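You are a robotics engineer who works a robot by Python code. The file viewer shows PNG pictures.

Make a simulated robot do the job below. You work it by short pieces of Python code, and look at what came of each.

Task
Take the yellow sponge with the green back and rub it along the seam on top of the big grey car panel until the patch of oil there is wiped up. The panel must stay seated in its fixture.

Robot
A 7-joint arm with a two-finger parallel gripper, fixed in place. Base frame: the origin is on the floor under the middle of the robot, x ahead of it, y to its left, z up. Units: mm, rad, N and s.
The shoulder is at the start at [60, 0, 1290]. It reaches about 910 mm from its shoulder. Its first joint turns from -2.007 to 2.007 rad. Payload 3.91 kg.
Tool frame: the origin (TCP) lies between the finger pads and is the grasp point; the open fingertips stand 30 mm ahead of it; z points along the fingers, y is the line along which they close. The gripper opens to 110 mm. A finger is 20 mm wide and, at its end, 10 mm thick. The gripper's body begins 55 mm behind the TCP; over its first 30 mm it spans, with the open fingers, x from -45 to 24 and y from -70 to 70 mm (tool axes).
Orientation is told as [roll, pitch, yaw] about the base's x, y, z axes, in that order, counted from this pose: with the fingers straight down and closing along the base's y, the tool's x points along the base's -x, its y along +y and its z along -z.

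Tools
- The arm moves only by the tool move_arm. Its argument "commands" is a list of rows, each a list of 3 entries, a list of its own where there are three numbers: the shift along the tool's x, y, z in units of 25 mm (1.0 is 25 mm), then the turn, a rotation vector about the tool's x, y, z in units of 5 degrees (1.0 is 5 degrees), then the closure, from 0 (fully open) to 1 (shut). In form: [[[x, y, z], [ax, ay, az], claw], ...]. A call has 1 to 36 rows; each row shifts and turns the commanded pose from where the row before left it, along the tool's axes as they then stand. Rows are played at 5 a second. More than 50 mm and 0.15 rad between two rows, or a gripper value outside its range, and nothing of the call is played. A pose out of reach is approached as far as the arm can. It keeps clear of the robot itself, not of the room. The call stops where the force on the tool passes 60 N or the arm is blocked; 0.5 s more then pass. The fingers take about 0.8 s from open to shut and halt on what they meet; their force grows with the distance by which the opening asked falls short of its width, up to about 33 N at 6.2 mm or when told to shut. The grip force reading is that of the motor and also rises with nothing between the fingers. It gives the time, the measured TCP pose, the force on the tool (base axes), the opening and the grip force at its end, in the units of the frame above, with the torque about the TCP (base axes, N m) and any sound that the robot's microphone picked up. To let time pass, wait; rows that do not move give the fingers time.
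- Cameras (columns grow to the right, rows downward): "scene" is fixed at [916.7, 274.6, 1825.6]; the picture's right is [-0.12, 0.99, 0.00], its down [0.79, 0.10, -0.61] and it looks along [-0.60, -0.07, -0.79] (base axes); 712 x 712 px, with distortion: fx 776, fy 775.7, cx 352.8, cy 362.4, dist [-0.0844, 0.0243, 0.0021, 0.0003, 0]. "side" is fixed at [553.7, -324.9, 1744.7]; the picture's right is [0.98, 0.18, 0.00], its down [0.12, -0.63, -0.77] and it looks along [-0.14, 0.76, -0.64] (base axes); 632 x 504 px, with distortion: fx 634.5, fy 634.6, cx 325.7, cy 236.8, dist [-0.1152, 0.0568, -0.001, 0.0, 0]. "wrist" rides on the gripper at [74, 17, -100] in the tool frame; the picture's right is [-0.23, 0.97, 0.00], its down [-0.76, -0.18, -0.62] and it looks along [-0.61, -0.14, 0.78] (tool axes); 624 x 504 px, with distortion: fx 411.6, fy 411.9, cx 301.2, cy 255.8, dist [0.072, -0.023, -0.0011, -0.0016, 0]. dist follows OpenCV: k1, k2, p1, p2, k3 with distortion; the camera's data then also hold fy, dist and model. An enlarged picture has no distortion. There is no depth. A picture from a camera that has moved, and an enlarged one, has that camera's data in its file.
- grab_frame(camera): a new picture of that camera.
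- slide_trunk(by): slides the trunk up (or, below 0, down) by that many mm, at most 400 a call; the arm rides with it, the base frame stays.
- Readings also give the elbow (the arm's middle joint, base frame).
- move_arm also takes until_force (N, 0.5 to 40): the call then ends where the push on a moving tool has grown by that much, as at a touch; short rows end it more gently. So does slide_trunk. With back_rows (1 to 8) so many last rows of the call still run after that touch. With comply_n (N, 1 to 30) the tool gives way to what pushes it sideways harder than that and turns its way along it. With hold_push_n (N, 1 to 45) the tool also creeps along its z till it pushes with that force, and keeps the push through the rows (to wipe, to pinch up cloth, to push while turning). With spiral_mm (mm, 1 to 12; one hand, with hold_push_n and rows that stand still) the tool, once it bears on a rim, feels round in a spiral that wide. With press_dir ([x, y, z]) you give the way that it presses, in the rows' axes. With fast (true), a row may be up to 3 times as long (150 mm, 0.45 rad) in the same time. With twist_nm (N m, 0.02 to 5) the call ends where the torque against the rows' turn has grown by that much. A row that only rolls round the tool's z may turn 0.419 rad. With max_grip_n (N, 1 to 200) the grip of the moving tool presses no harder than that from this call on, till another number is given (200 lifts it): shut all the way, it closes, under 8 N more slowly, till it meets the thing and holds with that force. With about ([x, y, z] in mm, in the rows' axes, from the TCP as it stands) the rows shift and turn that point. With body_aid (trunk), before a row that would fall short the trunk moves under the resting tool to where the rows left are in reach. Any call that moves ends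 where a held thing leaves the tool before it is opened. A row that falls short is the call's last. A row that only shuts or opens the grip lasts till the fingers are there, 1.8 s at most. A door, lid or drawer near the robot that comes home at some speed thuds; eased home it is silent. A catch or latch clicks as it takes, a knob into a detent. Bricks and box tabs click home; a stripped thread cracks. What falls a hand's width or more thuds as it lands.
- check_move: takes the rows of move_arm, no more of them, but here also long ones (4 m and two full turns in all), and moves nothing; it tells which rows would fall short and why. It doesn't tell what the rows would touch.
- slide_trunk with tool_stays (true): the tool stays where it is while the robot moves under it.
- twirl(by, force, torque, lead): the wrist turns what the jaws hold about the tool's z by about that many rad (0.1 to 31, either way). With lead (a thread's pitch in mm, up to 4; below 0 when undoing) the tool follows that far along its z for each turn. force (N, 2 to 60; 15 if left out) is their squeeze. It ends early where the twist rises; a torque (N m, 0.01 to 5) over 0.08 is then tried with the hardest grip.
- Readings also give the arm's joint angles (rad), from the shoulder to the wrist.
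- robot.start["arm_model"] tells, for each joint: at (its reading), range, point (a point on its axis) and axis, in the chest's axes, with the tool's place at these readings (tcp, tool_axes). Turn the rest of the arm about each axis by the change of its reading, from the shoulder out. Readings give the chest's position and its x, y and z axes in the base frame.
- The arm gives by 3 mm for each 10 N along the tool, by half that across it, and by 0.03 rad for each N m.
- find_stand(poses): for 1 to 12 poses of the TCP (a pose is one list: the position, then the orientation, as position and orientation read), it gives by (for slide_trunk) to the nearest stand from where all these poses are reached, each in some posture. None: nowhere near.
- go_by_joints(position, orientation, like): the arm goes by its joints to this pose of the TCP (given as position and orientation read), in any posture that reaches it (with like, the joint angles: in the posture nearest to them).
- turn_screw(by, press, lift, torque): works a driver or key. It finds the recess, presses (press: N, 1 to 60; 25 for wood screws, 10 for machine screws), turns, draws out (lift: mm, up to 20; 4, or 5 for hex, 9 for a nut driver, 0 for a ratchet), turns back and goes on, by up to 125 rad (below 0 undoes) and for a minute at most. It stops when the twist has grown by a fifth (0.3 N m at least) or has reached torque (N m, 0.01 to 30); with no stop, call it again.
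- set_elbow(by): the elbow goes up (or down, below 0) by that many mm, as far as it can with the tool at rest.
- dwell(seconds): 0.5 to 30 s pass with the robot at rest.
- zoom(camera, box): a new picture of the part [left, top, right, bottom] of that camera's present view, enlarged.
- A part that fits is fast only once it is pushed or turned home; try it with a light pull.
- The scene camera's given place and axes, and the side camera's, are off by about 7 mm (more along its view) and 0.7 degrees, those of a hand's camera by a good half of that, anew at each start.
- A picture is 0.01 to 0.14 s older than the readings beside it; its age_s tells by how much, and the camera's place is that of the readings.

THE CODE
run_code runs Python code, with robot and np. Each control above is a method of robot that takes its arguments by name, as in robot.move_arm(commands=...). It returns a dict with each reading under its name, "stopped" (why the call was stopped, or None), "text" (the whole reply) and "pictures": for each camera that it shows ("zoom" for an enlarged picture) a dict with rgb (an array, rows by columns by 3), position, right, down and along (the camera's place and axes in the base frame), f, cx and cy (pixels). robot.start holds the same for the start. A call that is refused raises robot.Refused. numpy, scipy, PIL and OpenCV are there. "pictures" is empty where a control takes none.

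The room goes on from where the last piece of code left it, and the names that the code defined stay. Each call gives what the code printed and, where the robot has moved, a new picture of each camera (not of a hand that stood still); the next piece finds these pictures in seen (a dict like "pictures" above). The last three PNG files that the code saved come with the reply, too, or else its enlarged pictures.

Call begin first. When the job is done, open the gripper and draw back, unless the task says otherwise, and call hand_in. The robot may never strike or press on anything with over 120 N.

Request:
begin()

```text
The code runs in /workdir/runs/start0.
time: 0.0
position: [501.5, 191.1, 1404.0]
orientation: [-0.001, -0.001, 0.001]
ft_force: [-0.7, -0.6, -0.8]
moment: [-0.01, 0.0, -0.02]
width: 109.8
finger_force: 0.0
joint angles: [-0.494, 0.353, -0.12, 1.445, 0.042, 1.347, 0.372]
elbow: [210.6, 77.2, 1642.4]
trunk travel left (down, up): [-875.0, 115.0]
chest position: [0.5, 0.8, 1289.7]
chest axes: [[1.0, 0.0, -0.0002], [0.0, 1.0, -0.0001], [0.0002, 0.0001, 1.0]]
at 0 s; pictures: scene, wrist, side
```

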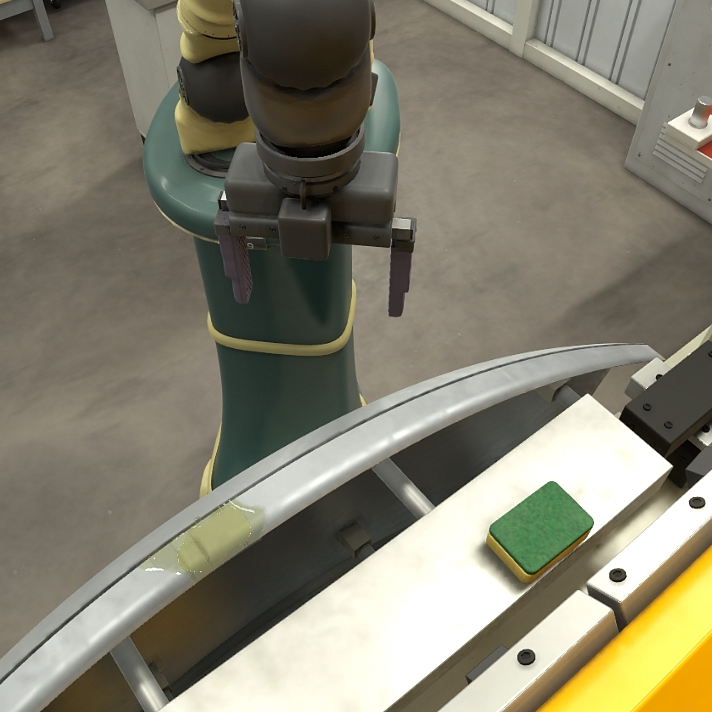

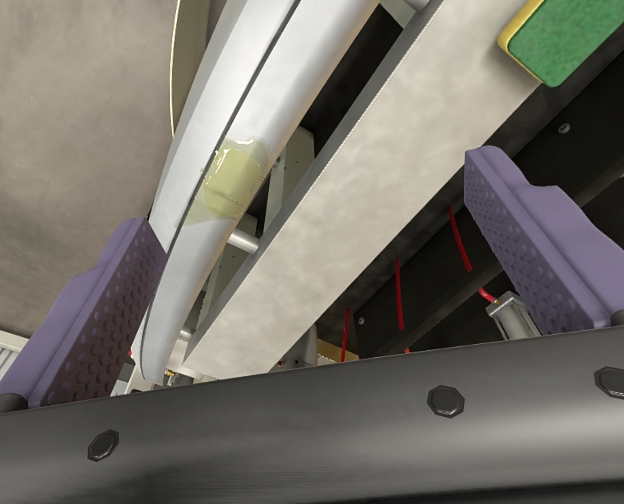

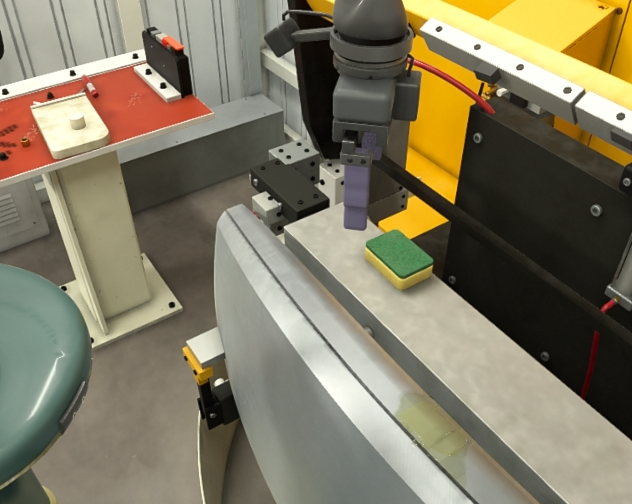

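```python
import numpy as np, cv2
from PIL import Image
print(robot.start.keys())
for k,v in robot.start['pictures'].items():
    print(k,{kk:(vv if kk!='rgb' else vv.shape) for kk,vv in v.items()})
print(robot.start['arm_model'])
z1=robot.zoom(camera='scene',box=[120,460,300,640])
z2=robot.zoom(camera='scene',box=[460,450,620,610])
z3=robot.zoom(camera='side',box=[340,200,460,320])
for z in (z1,z2,z3):
    print({kk:(vv if kk!='rgb' else vv.shape) for kk,vv in z['pictures']['zoom'].items()})
```

```text
dict_keys(['stopped', 'text', 'time', 'position', 'orientation', 'ft_force', 'moment', 'width', 'finger_force', 'joint angles', 'elbow', 'trunk travel left (down, up)', 'chest position', 'chest axes', 'pictures', 'arm_model'])
scene {'position': array([ 916.7,  274.6, 1825.6]), 'right': array([-0.1223,  0.9925,  0.    ]), 'down': array([ 0.7887,  0.0971, -0.607 ]), 'along': array([-0.6025, -0.0742, -0.7947]), 'f': 776.0, 'cx': 352.8, 'cy': 362.4, 'fy': 775.7, 'dist': array([-0.0844,  0.0243,  0.0021,  0.0003,  0.    ]), 'model': 'radial', 'age_s': 0.035, 'rgb': (712, 712, 3)}
wrist {'position': array([ 428. ,  206.9, 1504.7]), 'right': array([ 0.227 ,  0.9739, -0.0015]), 'down': array([ 0.7624, -0.1767,  0.6224]), 'along': array([ 0.6059, -0.1425, -0.7826]), 'f': 411.6, 'cx': 301.2, 'cy': 255.8, 'fy': 411.9, 'dist': array([ 0.072 , -0.023 , -0.0011, -0.0016,  0.    ]), 'model': 'radial', 'age_s': 0.048, 'rgb': (504, 624, 3)}
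side {'position': array([ 553.7, -324.9, 1744.7]), 'right': array([0.9835, 0.181 , 0.    ]), 'down': array([ 0.1153, -0.6264, -0.771 ]), 'along': array([-0.1396,  0.7582, -0.6369]), 'f': 634.5, 'cx': 325.7, 'cy': 236.8, 'fy': 634.6, 'dist': array([-0.1152,  0.0568, -0.001 ,  0.    ,  0.    ]), 'model': 'radial', 'age_s': 0.029, 'rgb': (504, 632, 3)}
{'at': [-0.49463, 0.35273, -0.12043, 1.44426, 0.04276, 1.34687, 0.37176], 'range': [[-1.95477, 1.95477], [-0.31416, 2.70526], [-2.56563, 2.56563], [0.03491, 2.56563], [-2.86234, 2.86234], [-2.00713, 2.00713], [-3.00197, 3.00197]], 'point': [[59.8, -0.1, -99.8], [59.8, -0.1, 0.2], [95.2, 19.0, 109.6], [210.8, 76.2, 352.0], [308.5, 116.1, 366.4], [500.9, 191.2, 319.5], [500.9, 191.2, 249.5]], 'axis': [[0.0002, 0.0001, -1.0], [-0.4748, 0.8801, 0.0], [0.3039, 0.164, 0.9385], [-0.3721, 0.9273, -0.0415], [0.9083, 0.3546, -0.2217], [-0.3636, 0.9315, 0.0002], [0.0002, 0.0003, -1.0]], 'slides': [False, False, False, False, False, False, False], 'tcp': [500.9, 191.3, 114.5], 'tool_axes': [[-1.0, -0.0004, -0.0002], [-0.0004, 1.0, 0.0003], [0.0002, 0.0003, -1.0]]}
{'position': array([ 916.7,  274.6, 1825.6]), 'right': array([-0.1223,  0.9925,  0.    ]), 'down': array([ 0.7887,  0.0971, -0.607 ]), 'along': array([-0.6025, -0.0742, -0.7947]), 'f': 2997.9, 'cx': 915.2, 'cy': -377.5, 'age_s': 0.035, 'rgb': (712, 712, 3)}
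{'position': array([ 916.7,  274.6, 1825.6]), 'right': array([-0.1223,  0.9925,  0.    ]), 'down': array([ 0.7887,  0.0971, -0.607 ]), 'along': array([-0.6025, -0.0742, -0.7947]), 'f': 3365.3, 'cx': -465.9, 'cy': -379.8, 'age_s': 0.035, 'rgb': (712, 712, 3)}
{'position': array([ 553.7, -324.9, 1744.7]), 'right': array([0.9835, 0.181 , 0.    ]), 'down': array([ 0.1153, -0.6264, -0.771 ]), 'along': array([-0.1396,  0.7582, -0.6369]), 'f': 2648.7, 'cx': 3.8, 'cy': 154.4, 'age_s': 0.029, 'rgb': (504, 632, 3)}
at 0 s; pictures: 002_zoom.png, 003_zoom.png, 004_zoom.png
```

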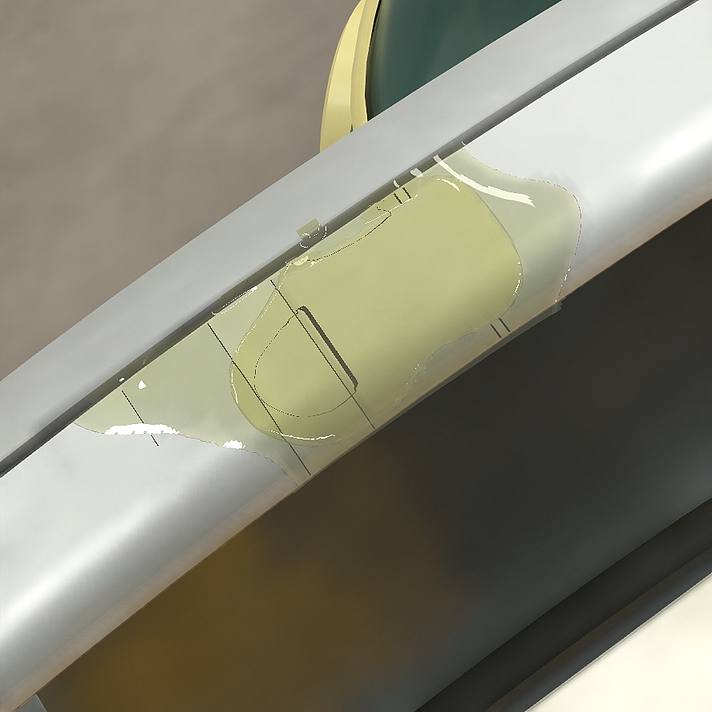

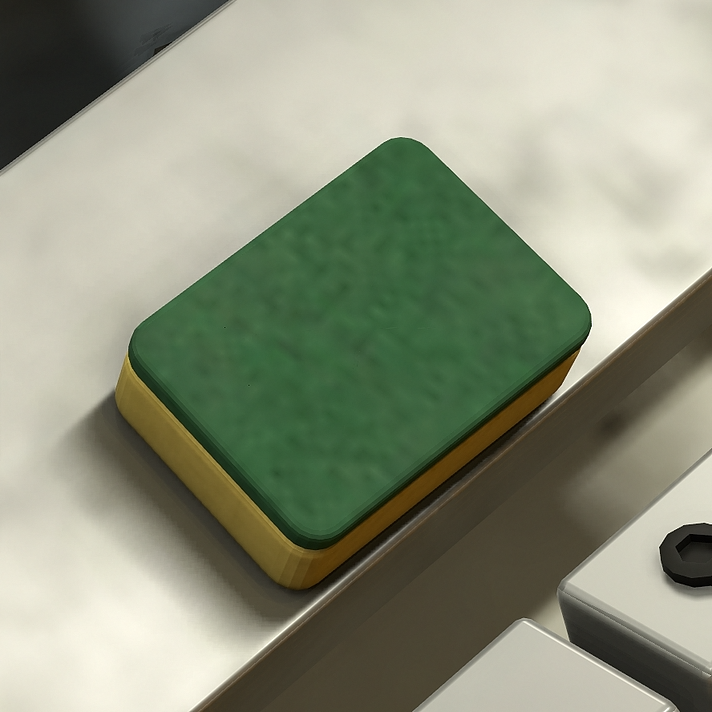

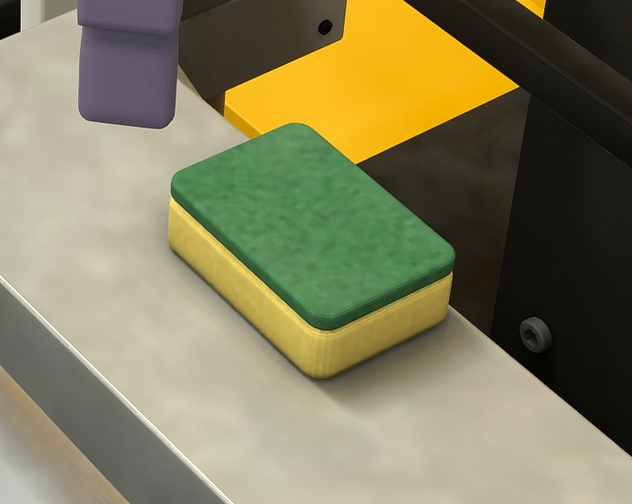

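```python
from scipy.spatial.transform import Rotation as Rot
def ray(p,uv):
    u,v=uv
    if 'dist' in p and p['dist'] is not None:
        K=np.array([[p['f'],0,p['cx']],[0,p.get('fy',p['f']),p['cy']],[0,0,1]])
        x,y=cv2.undistortPoints(np.array([[[u,v]]],float),K,np.array(p['dist'],float))[0,0]
    else:
        x,y=(u-p['cx'])/p['f'],(v-p['cy'])/p['f']
    d=x*np.array(p['right'])+y*np.array(p['down'])+np.array(p['along'])
    return np.array(p['position'],float),d/np.linalg.norm(d)
def proj(p,X):
    X=np.atleast_2d(X)-p['position']
    c=np.stack([X@p['right'],X@p['down'],X@p['along']],1)
    K=np.array([[p['f'],0,p['cx']],[0,p.get('fy',p['f']),p['cy']],[0,0,1]])
    d=np.array(p['dist'],float) if 'dist' in p else np.zeros(5)
    return cv2.projectPoints(c.astype(float),np.zeros(3),np.zeros(3),K,d)[0][:,0]
def tri(*obs):
    A=np.zeros((3,3));b=np.zeros(3);rs=[]
    for p,uv in obs:
        o,d=ray(p,uv);M=np.eye(3)-np.outer(d,d);A+=M;b+=M@o;rs.append((o,M))
    X=np.linalg.solve(A,b)
    return X,[round(float(np.linalg.norm(M@(X-o))),1) for o,M in rs]
def onz(p,uv,z):
    o,d=ray(p,uv);return o+d*(z-o[2])/d[2]
np.set_printoptions(precision=2,suppress=True,linewidth=160)
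Z1,Z2,Z3=[z['pictures']['zoom'] for z in (z1,z2,z3)]
S0=robot.start['pictures']
C=[]
for a,b in [((402,127),(162,180)),((602,322),(297,117)),((315,553),(465,259)),((120,342),(325,325))]:
    X,e=tri((Z2,a),(Z3,b));C.append(X);print(X,e)
C=np.array(C);print(C.mean(0),[np.linalg.norm(C[i]-C[(i+1)%4]) for i in range(4)])
print(proj(S0['wrist'],C))
print(tri((S0['scene'],(213,540)),(S0['side'],(437,435)),(S0['wrist'],(232,180))))
z4=robot.zoom(camera='side',box=[370,370,520,490])
z5=robot.zoom(camera='wrist',box=[150,110,320,250])
z6=robot.zoom(camera='wrist',box=[470,0,624,124])
```

```text
[ 479.82  441.73 1090.09] [8.6, 8.6]
[ 527.24  487.28 1091.41] [9.1, 9.1]
[ 594.94  417.8  1091.05] [7.4, 7.4]
[ 547.64  373.   1090.75] [7.7, 7.7]
[ 537.41  429.95 1090.83] [np.float64(65.77137227997018), np.float64(97.00919582849146), np.float64(65.15303992507813), np.float64(96.56248467247023)]
[[624.45 -94.53]
 [673.66 -36.17]
 [563.28  75.24]
 [516.71  32.43]]
(array([ 610.13,   94.65, 1118.07]), [5.8, 5.3, 5.6])
at 0 s; pictures: 005_zoom.png, 006_zoom.png, 007_zoom.png
```

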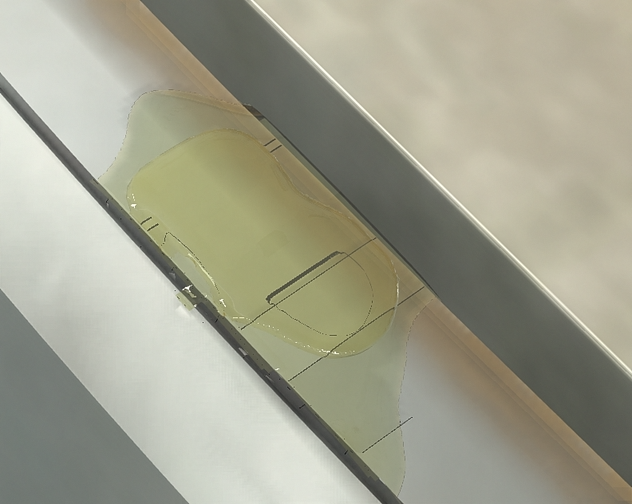

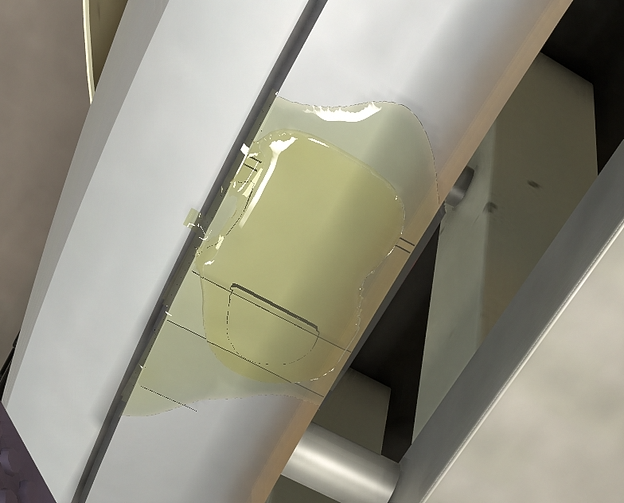

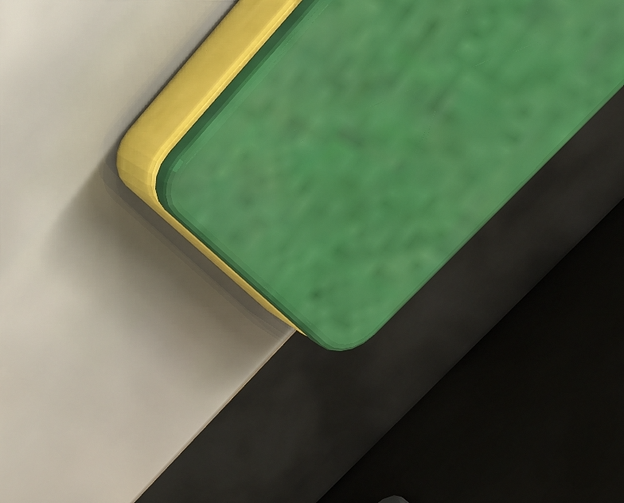

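```python
z7=robot.zoom(camera='side',box=[330,0,632,240])
z8=robot.zoom(camera='scene',box=[412,320,712,712])
z9=robot.zoom(camera='side',box=[170,120,450,340])
for a in [(697,502),(617,575),(526,657)]:
    for b in [(439,31),(478,48),(521,67),(564,91),(603,110)]:
        print(a,b,tri((S0['scene'],a),(S0['side'],b)))
```

```text
(697, 502) (439, 31) (array([ 603.43,  488.85, 1393.43]), [60.9, 60.9])
(697, 502) (478, 48) (array([ 634.07,  479.34, 1393.73]), [34.4, 34.4])
(697, 502) (521, 67) (array([ 668.18,  462.76, 1398.92]), [6.1, 6.1])
(697, 502) (564, 91) (array([ 701.07,  441.55, 1403.72]), [23.0, 23.0])
(697, 502) (603, 110) (array([ 729.65,  418.44, 1414.52]), [46.6, 46.6])
(617, 575) (439, 31) (array([ 634.33,  430.47, 1408.18]), [90.9, 90.9])
(617, 575) (478, 48) (array([ 660.3 ,  429.49, 1401.39]), [65.1, 65.1])
(617, 575) (521, 67) (array([ 689.9 ,  422.46, 1398.7 ]), [36.9, 36.9])
(617, 575) (564, 91) (array([ 719.11,  410.55, 1395.48]), [7.5, 7.5])
(617, 575) (603, 110) (array([ 744.98,  395.04, 1399.91]), [17.0, 17.0])
(526, 657) (439, 31) (array([ 667.09,  368.09, 1433.95]), [120.3, 120.3])
(526, 657) (478, 48) (array([ 689.55,  372.94, 1421.14]), [95.9, 95.9])
(526, 657) (521, 67) (array([ 715.54,  373.22, 1410.95]), [68.8, 68.8])
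(526, 657) (564, 91) (array([ 741.79,  368.96, 1399.52]), [40.3, 40.3])
(526, 657) (603, 110) (array([ 765.34,  360.45, 1396.55]), [15.8, 15.8])
at 0 s; pictures: 008_zoom.png, 009_zoom.png, 010_zoom.png
```

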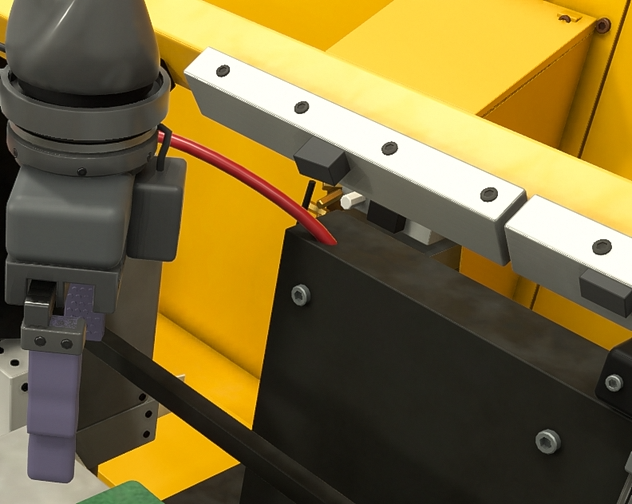

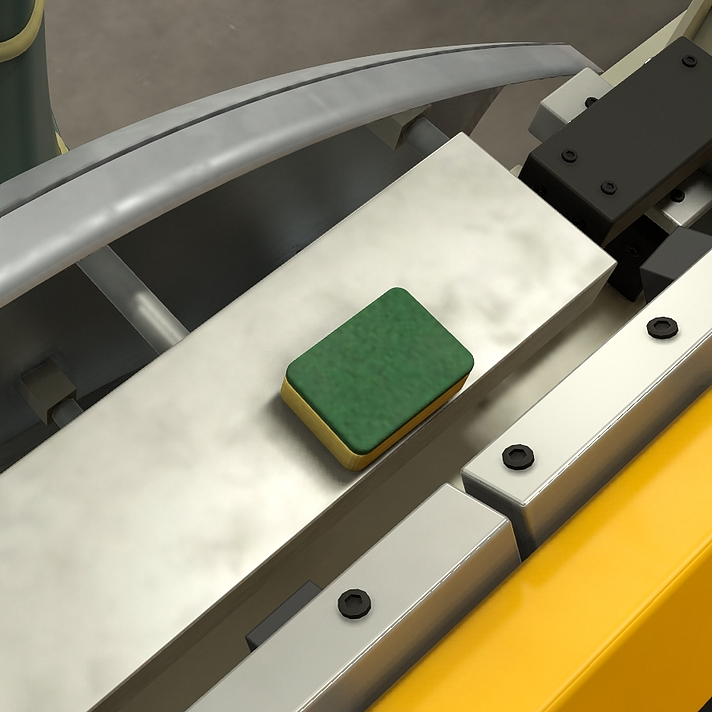

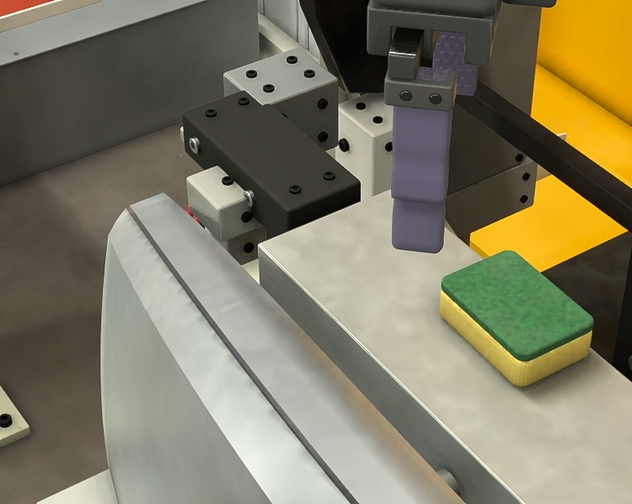

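```python
R0=np.diag([-1.,1,-1])
def Rof(o): return Rot.from_euler('xyz',o).as_matrix()@R0
def oof(R): return Rot.from_matrix(R@R0.T).as_euler('xyz')
st={'p':np.array(robot.start['position'],float),'R':Rof(robot.start['orientation']),'g':0.0}
last=robot.start
def upd(r,cmd=None):
    global last
    last=r
    st['p']=np.array(r['position'],float);st['R']=Rof(r['orientation'])
def show(r):
    print('t',r['time'],'pos',r['position'],'ori',r['orientation'],'F',r['ft_force'],'M',r['moment'],'w',r['width'],'ff',r['finger_force'],'stopped',r['stopped'])
def rows_to(p0,R_0,p1,R1,g,step=30,astep=0.1,n=None):
    rv=Rot.from_matrix(R_0.T@R1).as_rotvec()
    if n is None: n=int(max(1,np.ceil(np.linalg.norm(p1-p0)/step),np.ceil(np.linalg.norm(rv)/astep)))
    rows=[];R=R_0.copy()
    for i in range(n):
        d=R.T@(p1-p0)/n
        rows.append([(d/25).tolist(),(np.degrees(rv/n)/5).tolist(),g])
        R=R@Rot.from_rotvec(rv/n).as_matrix()
    return rows
def go(p,R=None,g=None,step=30,astep=0.1,still=0,**kw):
    R=st['R'] if R is None else R
    if g is not None: st['g']=g
    rows=rows_to(st['p'],st['R'],np.array(p,float),R,st['g'],step,astep)
    rows+=[[[0,0,0],[0,0,0],st['g']]]*still
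    r=robot.move_arm(commands=rows,**kw);upd(r);show(r);return r
def chk(p,R):
    rows=rows_to(st['p'],st['R'],np.array(p,float),R,st['g'])
    r=robot.check_move(commands=rows);print(r['text']);return r
Ry=lambda deg:Rof([0,0,np.radians(deg)])
chk([440,380,1330],Ry(-45))
print(robot.find_stand(poses=[[[537,430,1100],[0,0,-0.8]],[[610,95,1140],[0,0,-0.8]],[[660,30,1140],[0,0,-0.8]]])['text'])
r=go([440,380,1330],Ry(-45))
print(r['text'])
V={'a':r['pictures']}
```

```text
every row is in reach
Traceback (most recent call last):
  File "code4", line 33, in <module>
    print(robot.find_stand(poses=[[[537,430,1100],[0,0,-0.8]],[[610,95,1140],[0,0,-0.8]],[[660,30,1140],[0,0,-0.8]]])['text'])
          ~~~~~~~~~~~~~~~~^^^^^^^^^^^^^^^^^^^^^^^^^^^^^^^^^^^^^^^^^^^^^^^^^^^^^^^^^^^^^^^^^^^^^^^^^^^^^^^^^^^^^^^^^^^
Refused: a pose must be a list of 6 entries
at 0 s; pictures: scene, wrist, side
```

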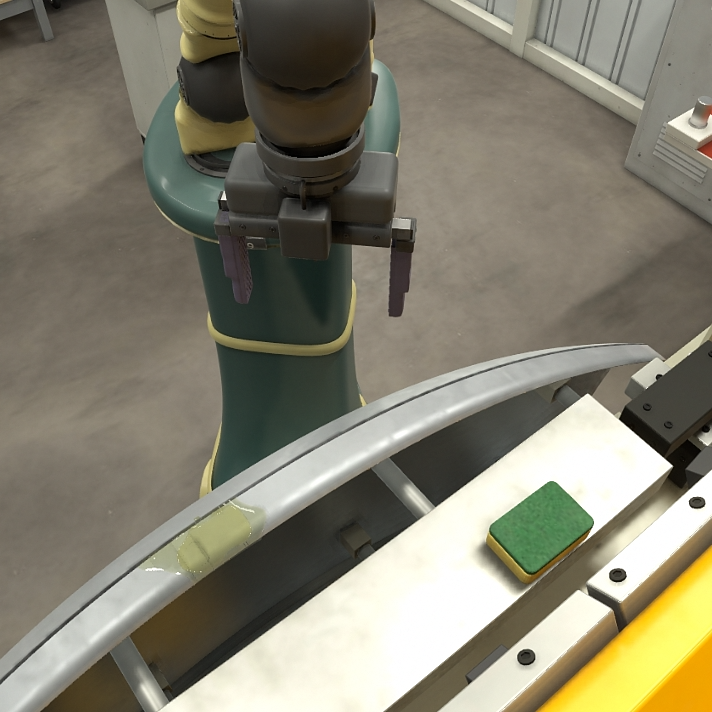

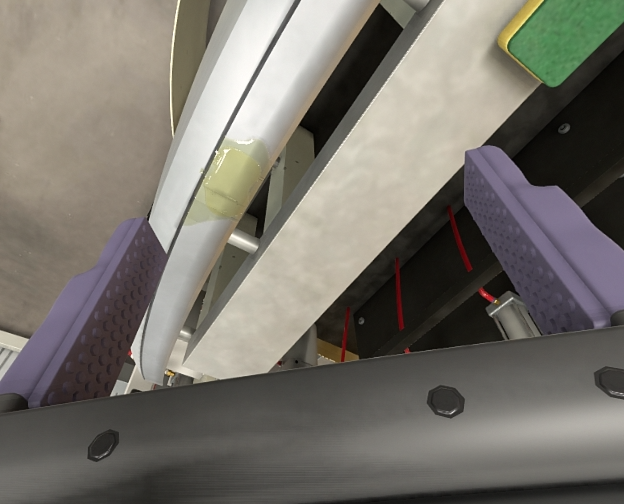

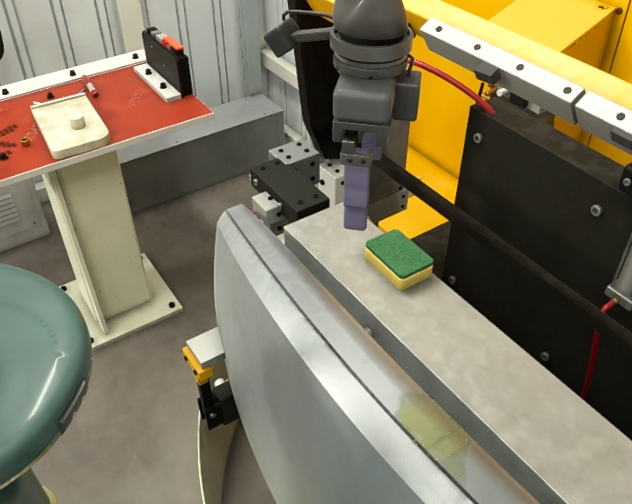

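```python
print(robot.find_stand(poses=[[537,430,1100,0,0,-0.8],[610,95,1140,0,0,-0.8],[660,30,1140,0,0,-0.8]])['text'])
r=go([440,380,1330],Ry(-45))
print(r['text'])
V={'a':r['pictures']}
```

```text
by: 0.0
t 2.1 pos [440.2, 383.0, 1329.7] ori [0.001, 0.006, -0.79] F [0.4, 0.0, -1.5] M [0.01, -0.01, -0.01] w 109.8 ff 0.0 stopped None
time: 2.1
position: [440.2, 383.0, 1329.7]
orientation: [0.001, 0.006, -0.79]
ft_force: [0.4, 0.0, -1.5]
moment: [0.01, -0.01, -0.01]
width: 109.8
finger_force: 0.0
joint angles: [-0.904, 0.546, -0.188, 1.372, 0.106, 1.234, 1.496]
elbow: [210.6, 178.5, 1603.0]
joints allow a turn about the tool's z of: [2.094, -5.236]
trunk travel left (down, up): [-875.0, 115.0]
chest position: [0.7, 0.8, 1289.7]
chest axes: [[1.0, 0.0, -0.0003], [0.0, 1.0, -0.0001], [0.0003, 0.0001, 1.0]]
at 2 s; pictures: scene, wrist, side
```

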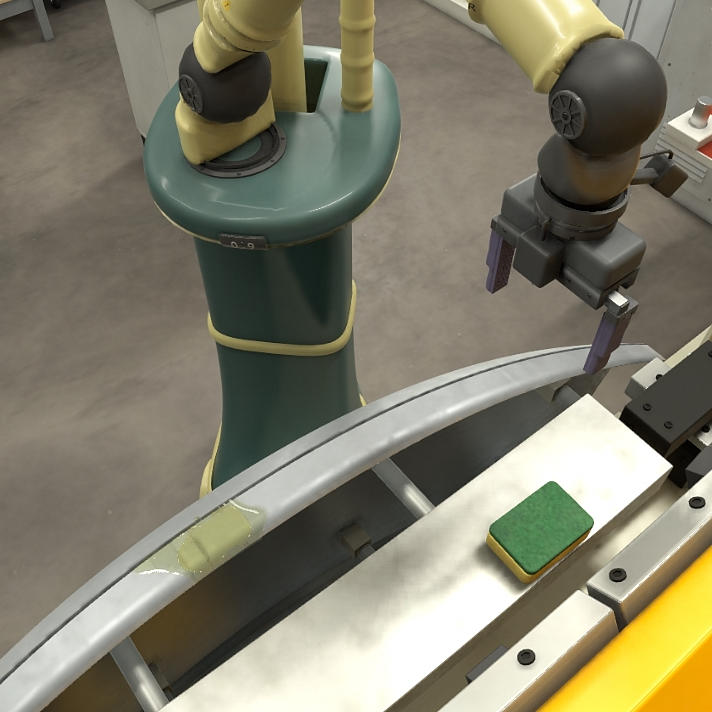

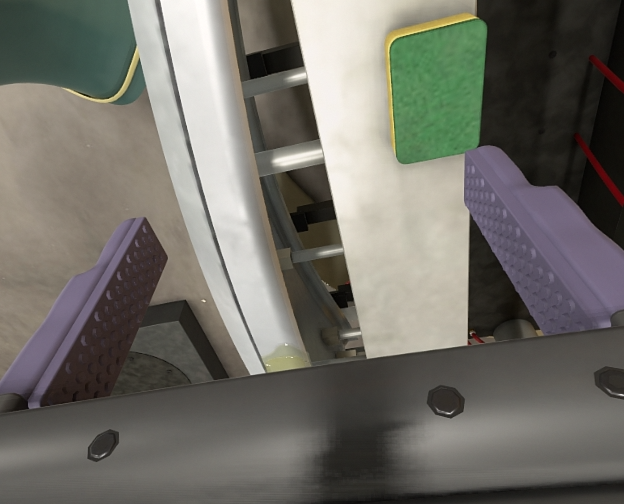

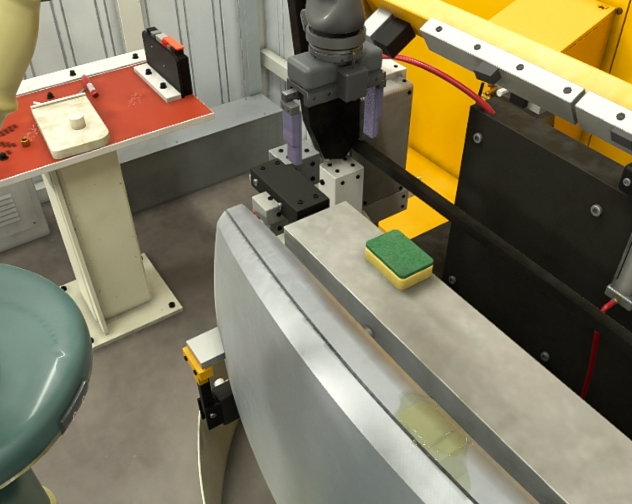

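```python
Wa=robot.zoom(camera='wrist',box=[330,0,540,170])['pictures']['zoom']
r=go([425,470,1260],Ry(-45),still=2)
V['b']=r['pictures']
print(proj(V['b']['wrist'],C))
```

```text
t 3.9 pos [422.9, 467.6, 1258.7] ori [-0.005, -0.006, -0.777] F [-0.3, -0.4, -0.1] M [0.0, 0.03, -0.02] w 109.8 ff 0.1 stopped None
Traceback (most recent call last):
  File "code6", line 5, in <module>
    print(proj(V['b']['wrist'],C))
               ~~~~~~^^^^^^^^^
KeyError: 'wrist'
at 4 s; pictures: scene, wrist, side, 016_zoom.png
```

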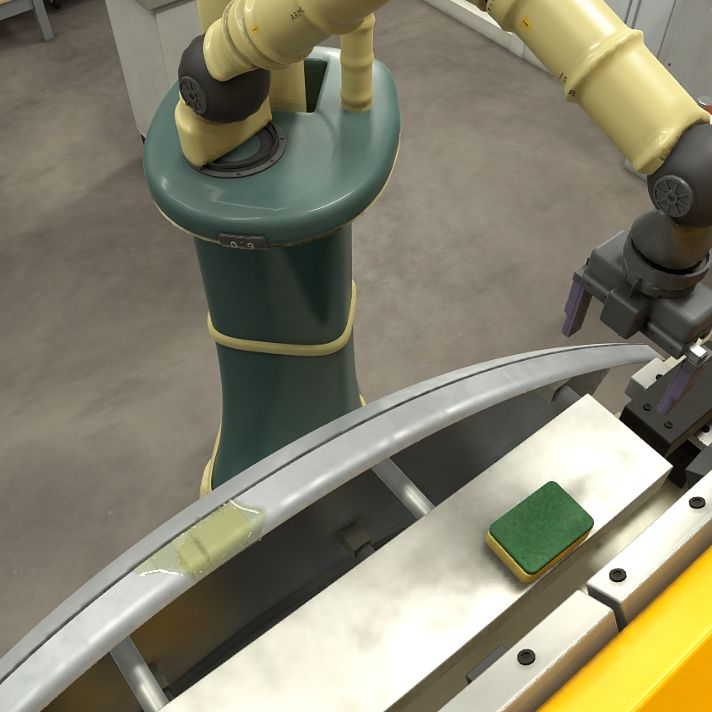

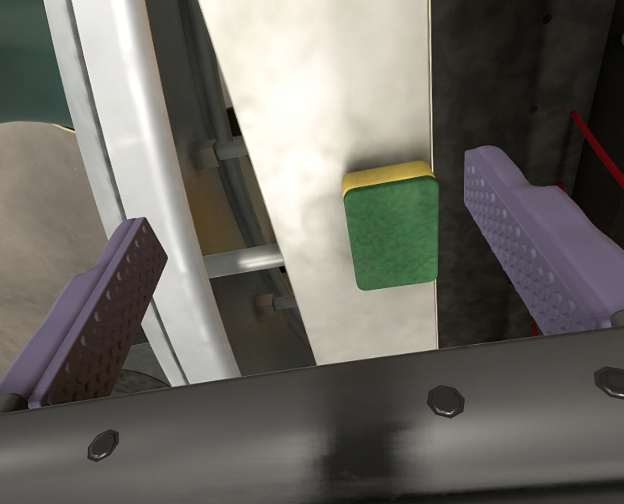

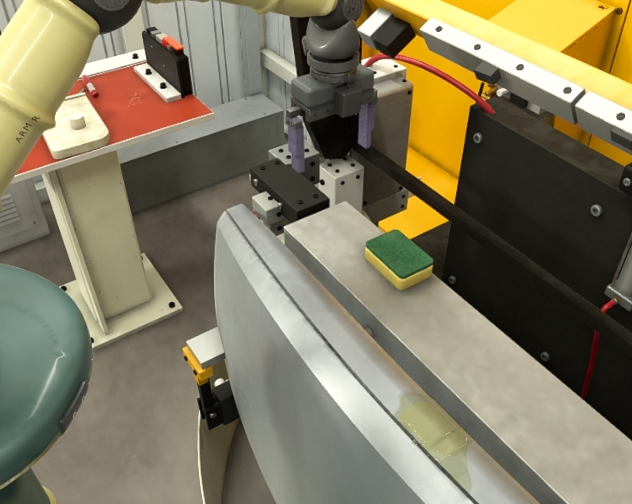

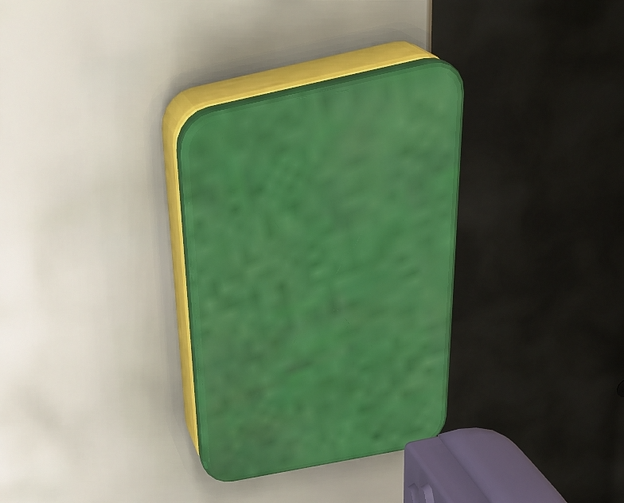

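```python
Wb=robot.zoom(camera='wrist',box=[290,145,490,306])['pictures']['zoom']
V['b']=dict(seen)
print({k:v for k,v in Wa.items() if k!='rgb'});print({k:v for k,v in Wb.items() if k!='rgb'})
print(proj(Wa,C));print(proj(Wb,C))
# rod
w0=robot.zoom(camera='wrist',box=[424,0,624,200])
```

```text
{'position': array([ 399.5,  445. , 1430.6]), 'right': array([ 0.85,  0.53, -0.  ]), 'down': array([ 0.41, -0.67,  0.62]), 'along': array([ 0.33, -0.53, -0.78]), 'f': 1249.6, 'cx': -86.1, 'cy': 756.9, 'age_s': 0.049}
{'position': array([ 383.2,  532.7, 1358.7]), 'right': array([ 0.85,  0.53, -0.  ]), 'down': array([ 0.42, -0.66,  0.63]), 'along': array([ 0.33, -0.53, -0.78]), 'f': 1292.3, 'cx': 36.6, 'cy': 345.4, 'age_s': 0.033}
[[199.39   7.9 ]
 [491.25 -61.17]
 [468.43 348.23]
 [228.8  393.97]]
[[188.04  37.68]
 [490.34 -15.75]
 [487.06 327.57]
 [239.18 363.33]]
at 4 s; pictures: 019_zoom.png, 020_zoom.png
```

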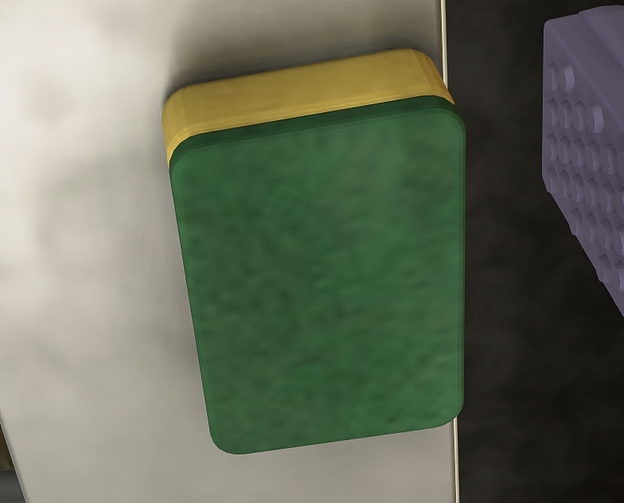

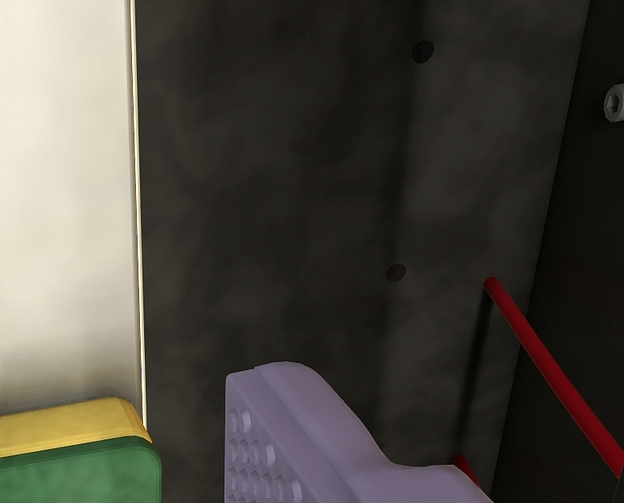

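```python
ca=[(176,118),(466,53),(443,436),(203,486)]
cb=[(165,149),(466,98),(464,423),(214,457)]
cs=[(402,127),(602,322),(315,553),(120,342)]
cd=[(162,180),(297,117),(465,259),(325,325)]
for i in range(4):
    print(tri((Wa,ca[i]),(Wb,cb[i])),tri((Wa,ca[i]),(Wb,cb[i]),(Z2,cs[i])),tri((Wa,ca[i]),(Wb,cb[i]),(Z3,cd[i])),tri((Wa,ca[i]),(Wb,cb[i]),(Z2,cs[i]),(Z3,cd[i])))
cmd={'p':np.array([424.3,466.9,1260.3]),'R':Rof([-0.001,-0.006,-0.781]),'g':0.0}
def go(p,R=None,g=None,step=30,astep=0.1,still=0,**kw):
    R=cmd['R'] if R is None else R
    if g is not None: cmd['g']=g
    rows=rows_to(cmd['p'],cmd['R'],np.array(p,float),R,cmd['g'],step,astep)
    rows+=[[[0,0,0],[0,0,0],cmd['g']]]*still
    r=robot.move_arm(commands=rows,**kw);upd(r);show(r)
    if r['stopped']: cmd['p']=st['p'].copy();cmd['R']=st['R'].copy()
    else: cmd['p']=np.array(p,float);cmd['R']=R
    return r
r=go([520,190,1260],Ry(-45),still=2)
```

```text
(array([ 486.79,  421.43, 1103.12]), [0.1, 0.1]) (array([ 489.85,  425.86, 1100.9 ]), [5.3, 5.6, 10.8]) (array([ 480.56,  423.64, 1114.05]), [3.4, 3.2, 5.1]) (array([ 485.42,  427.03, 1106.32]), [5.4, 3.9, 13.9, 10.8])
(array([ 534.97,  467.35, 1103.43]), [0.1, 0.1]) (array([ 538.34,  471.37, 1100.26]), [4.3, 5.0, 9.2]) (array([ 525.79,  467.91, 1116.47]), [3.7, 3.2, 5.0]) (array([ 532.4 ,  472.09, 1107.04]), [5.1, 3.7, 13.2, 11.9])
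(array([ 598.29,  398.68, 1108.27]), [0.6, 0.6]) (array([ 603.36,  402.23, 1104.25]), [5.4, 5.4, 10.5]) (array([ 591.4 ,  400.38, 1114.6 ]), [2.2, 2.8, 4.0]) (array([ 597.92,  403.52, 1107.94]), [5.1, 4.3, 13.4, 9.8])
(array([ 553.48,  351.36, 1104.65]), [0.2, 0.2]) (array([ 555.75,  357.31, 1105.06]), [6.5, 5.8, 12.2]) (array([ 545.68,  355.92, 1114.65]), [2.9, 2.9, 4.1]) (array([ 551.14,  358.89, 1108.47]), [6.3, 4.1, 14.7, 9.5])
t 6.4 pos [520.0, 189.8, 1261.3] ori [0.003, 0.004, -0.786] F [-0.1, -0.8, -0.3] M [0.02, 0.01, -0.01] w 109.8 ff 0.2 stopped None
at 6 s; pictures: scene, wrist, side
```

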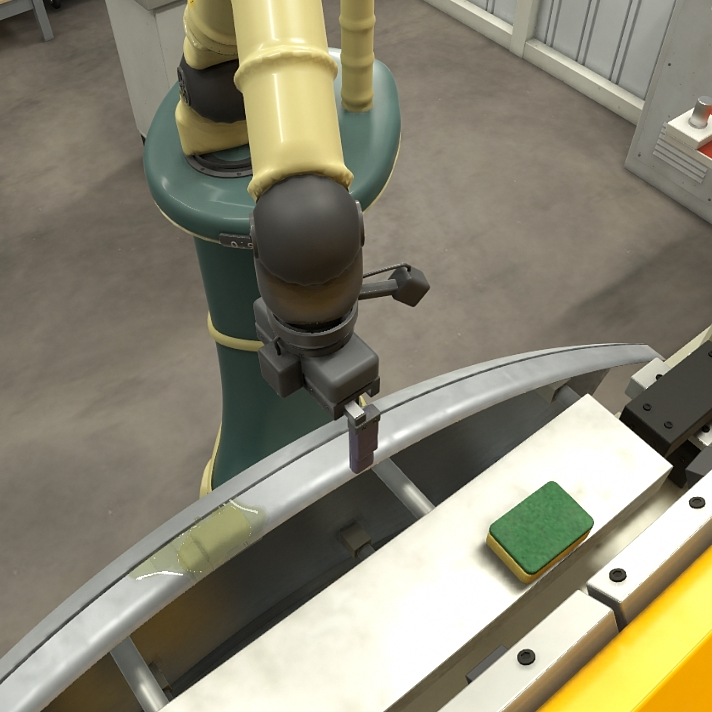

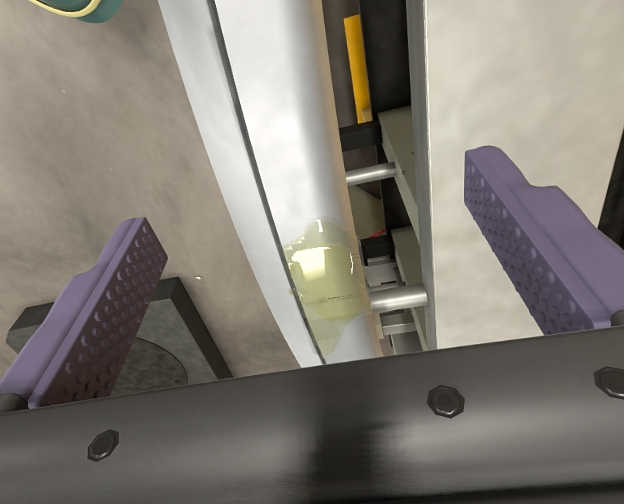

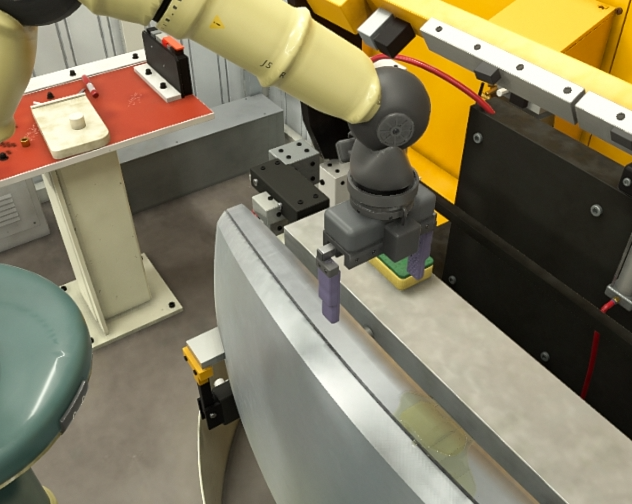

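```python
V['c']=dict(seen)
Oc=robot.zoom(camera='wrist',box=[225,200,435,370])['pictures']['zoom']
Os=robot.zoom(camera='scene',box=[110,450,290,630])['pictures']['zoom']
Od=robot.zoom(camera='side',box=[365,380,520,504])['pictures']['zoom']
```

```text
at 6 s; pictures: 023_zoom.png, 024_zoom.png, 025_zoom.png
```

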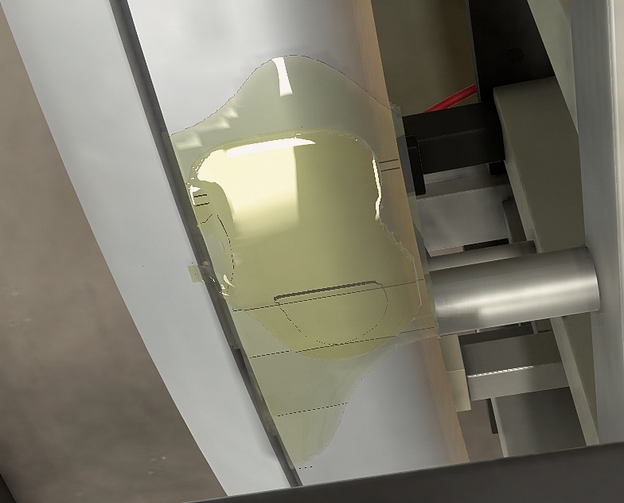

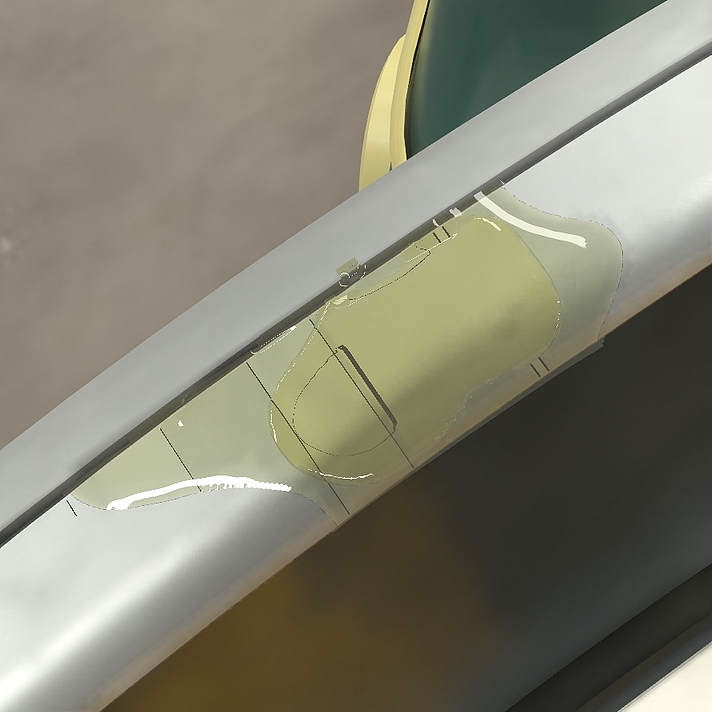

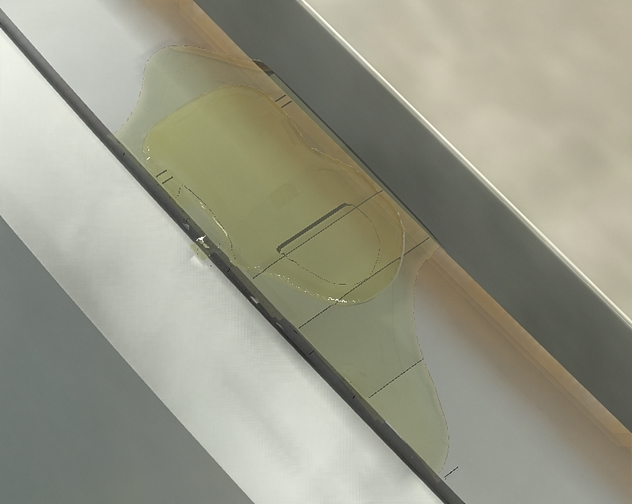

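```python
from scipy.optimize import least_squares
Z4,Z5,Z6=[z['pictures']['zoom'] for z in (z4,z5,z6)]
def corr(p,kind,x):
    q=dict(p);B=np.stack([p['right'],p['down'],p['along']],1).astype(float)
    k={'scene':0,'side':6,'wrist':12}[kind]
    q['position']=np.array(p['position'])+B@x[k:k+3]
    B2=B@Rot.from_rotvec(x[k+3:k+6]).as_matrix()
    q['right'],q['down'],q['along']=B2.T
    return q
obs=[] # (id, pic, kind, uv, sigma)
for i in range(4):
    obs+=[(f'c{i}',Wa,'wrist',ca[i],3),(f'c{i}',Wb,'wrist',cb[i],3),(f'c{i}',Z2,'scene',cs[i],4),(f'c{i}',Z3,'side',cd[i],4)]
F={'F1':[(301,308),(268,299),(232,286),(275,298),(342,347),(279,249)],
'F2':[(356,388),(338,252),(319,329),(378,283),(395,428),(346,205)],
'F3':[(308,226),(186,300),(190,217),(195,273),(347,266),(200,256)],
'F5':[(500,328),(273,145),(405,244),(388,165),(540,367),(283,101)],
'F6':[(402,195),(150,223),(252,163),(201,199),(442,234),(165,177)]}
for k,v in F.items():
    for p,kind,uv in zip([Z1,Z4,Z5,Oc,Os,Od],['scene','side','wrist','wrist','scene','side'],v): obs.append((k,p,kind,uv,3))
poses={'0':([501.5,191.1,1404.0],[-0.001,-0.001,0.001]),'a':([440.2,383.0,1329.7],[0.001,0.006,-0.79]),'b':([422.9,467.6,1258.7],[-0.005,-0.006,-0.777]),'c':([520.0,189.8,1261.3],[0.003,0.004,-0.786])}
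def tip(k,s): return np.array(poses[k][0])+Rof(poses[k][1])@np.array([0,60*s,30.])
fx=[('0',-1,'scene',(242,299)),('0',1,'scene',(395,313)),('0',-1,'side',(355,225)),('c',1,'scene',(361,467)),('c',-1,'side',(332,319)),('a',-1,'scene',(492,289)),('a',1,'scene',(592,369)),('a',-1,'side',(295,161)),('a',1,'side',(370,135)),('b',-1,'scene',(569,332)),('b',1,'scene',(665,409)),('b',-1,'side',(298,169))]
ids=sorted({o[0] for o in obs})
X0=np.array([tri(*[(o[1],o[3]) for o in obs if o[0]==i])[0] for i in ids])
def res(x):
    P=x[18:].reshape(-1,3);r=[]
    for i,p,kind,uv,s in obs: r+=list((proj(corr(p,kind,x),P[ids.index(i)])[0]-uv)/s)
    for k,s,kind,uv in fx: r+=list((proj(corr(S0[kind],kind,x),tip(k,s))[0]-uv)/2)
    r+=list(x[:18]/np.array([5,5,8,.01,.01,.01]*2+[3,3,4,.006,.006,.006]))
    return np.array(r)
sol=least_squares(res,np.r_[np.zeros(18),X0.ravel()],x_scale=np.r_[[1,1,1,.002,.002,.002]*3,np.ones(X0.size)])
xc=sol.x[:18];print(xc.reshape(3,6)*[1,1,1,57.3,57.3,57.3]);P=dict(zip(ids,sol.x[18:].reshape(-1,3)))
for k in P:print(k,P[k])
print(np.round(res(sol.x),1))
```

```text
[[ 0.13 -8.47 -2.07  0.63 -0.48  0.59]
 [-0.72  1.78  4.75 -0.12  0.42  0.13]
 [-2.3  -2.74 -2.75  0.41  0.14  0.03]]
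F1 [ 604.49   72.79 1133.92]
F2 [ 623.47   91.19 1133.28]
F3 [ 582.47   68.58 1133.06]
F5 [ 603.68  123.21 1132.85]
F6 [ 571.07   90.86 1133.7 ]
c0 [ 481.45  426.39 1105.54]
c1 [ 528.92  471.73 1106.12]
c2 [ 594.22  402.78 1106.97]
c3 [ 547.25  357.76 1107.24]
[ 0.3 -0.5 -0.1  0.4 -0.2  0.1 -0.2  0.2 -0.2 -0.4 -0.5  0.5  0.8  0.1  0.8  0.4  0.4  0.4 -0.7 -0.4 -0.1  0.3  0.1 -0.8  0.8 -1.   0.1  0.4 -1.2 -0.2 -0.3
 -0.1  0.4 -0.1  0.1  0.1  0.4 -0.1  0.1  0.2 -0.3 -0.1 -0.1  0.2  0.1 -0.2  0.9  0.2 -0.5 -0.1 -0.5 -0.7  0.2 -0.5  0.9 -0.2 -0.1  0.7 -0.4  0.7  0.2  0.2
 -0.4  0.3 -0.1  0.3 -0.6 -1.3 -0.  -0.1 -0.2  0.1  0.1  0.2  0.3 -0.3 -0.3 -0.1 -0.1  0.   0.1  0.3 -0.4  0.1  0.4  0.1 -0.   0.4 -0.2  0.2 -0.4 -0.2  1.2
  0.  -0.9 -1.   0.4  1.   0.3  0.  -0.2 -0.8  1.8  0.2  0.3 -0.2  0.2  0.4 -0.  -0.3 -0.   0.1 -0.8 -0.8 -0.2  0.9  0.  -1.7 -0.3  1.1 -0.8  1.  -0.1  0.4
  0.6 -0.2  0.7  0.2 -0.8 -0.9 -0.7  1.2  0.4  0.1]
at 6 s; pictures: none, as the robot has not moved
```

```python
cS=lambda p:corr(p,'scene',xc); cD=lambda p:corr(p,'side',xc); cW=lambda p:corr(p,'wrist',xc)
ang=np.radians(-46.4);T=np.array([np.cos(ang),np.sin(ang),0]);N=np.array([-np.sin(ang),np.cos(ang),0]);Zv=np.array([0,0,1.])
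O=np.array([600.,90,0])
tnz=lambda X:np.array([(X-O)@T,(X-O)@N,X[2]])
W=lambda t,n,z:O+t*T+n*N+z*Zv
for k in P:print(k,tnz(P[k]))
SA=robot.zoom(camera='scene',box=[0,400,312,712])['pictures']['zoom']
SD=robot.zoom(camera='side',box=[300,300,556,504])['pictures']['zoom']
def orth(p,z0,tr=(-200,200),nr=(-80,80),s=3):
    tt,nn=np.meshgrid(np.arange(tr[0],tr[1],1/s),np.arange(nr[0],nr[1],1/s))
    zz=z0(tt,nn) if callable(z0) else np.full_like(tt,z0)
    X=O+tt[...,None]*T+nn[...,None]*N+zz[...,None]*Zv
    uv=proj(p,X.reshape(-1,3)).reshape(*tt.shape,2).astype(np.float32)
    return cv2.remap(np.ascontiguousarray(p['rgb']),uv[...,0],uv[...,1],cv2.INTER_LINEAR)
ims=[orth(cS(SA),1133.5,nr=(-60,50)),orth(cD(SD),1133.5,nr=(-60,50)),orth(cW(S0['wrist']),1133.5,nr=(-60,50)),orth(cW(V['c']['wrist']),1133.5,nr=(-60,50))]
Image.fromarray(np.vstack(ims)).save('o.png')
```

```text
F1 [  15.56   -8.62 1133.92]
F2 [  15.32   17.82 1133.28]
F3 [   3.43  -27.46 1133.06]
F5 [ -21.51   25.57 1132.85]
F6 [ -20.58  -20.36 1133.7 ]
c0 [-325.35  146.13 1105.54]
c1 [-325.45  211.77 1106.12]
c2 [-230.49  211.52 1106.97]
c3 [-230.28  146.45 1107.24]
at 6 s; pictures: o.png
```

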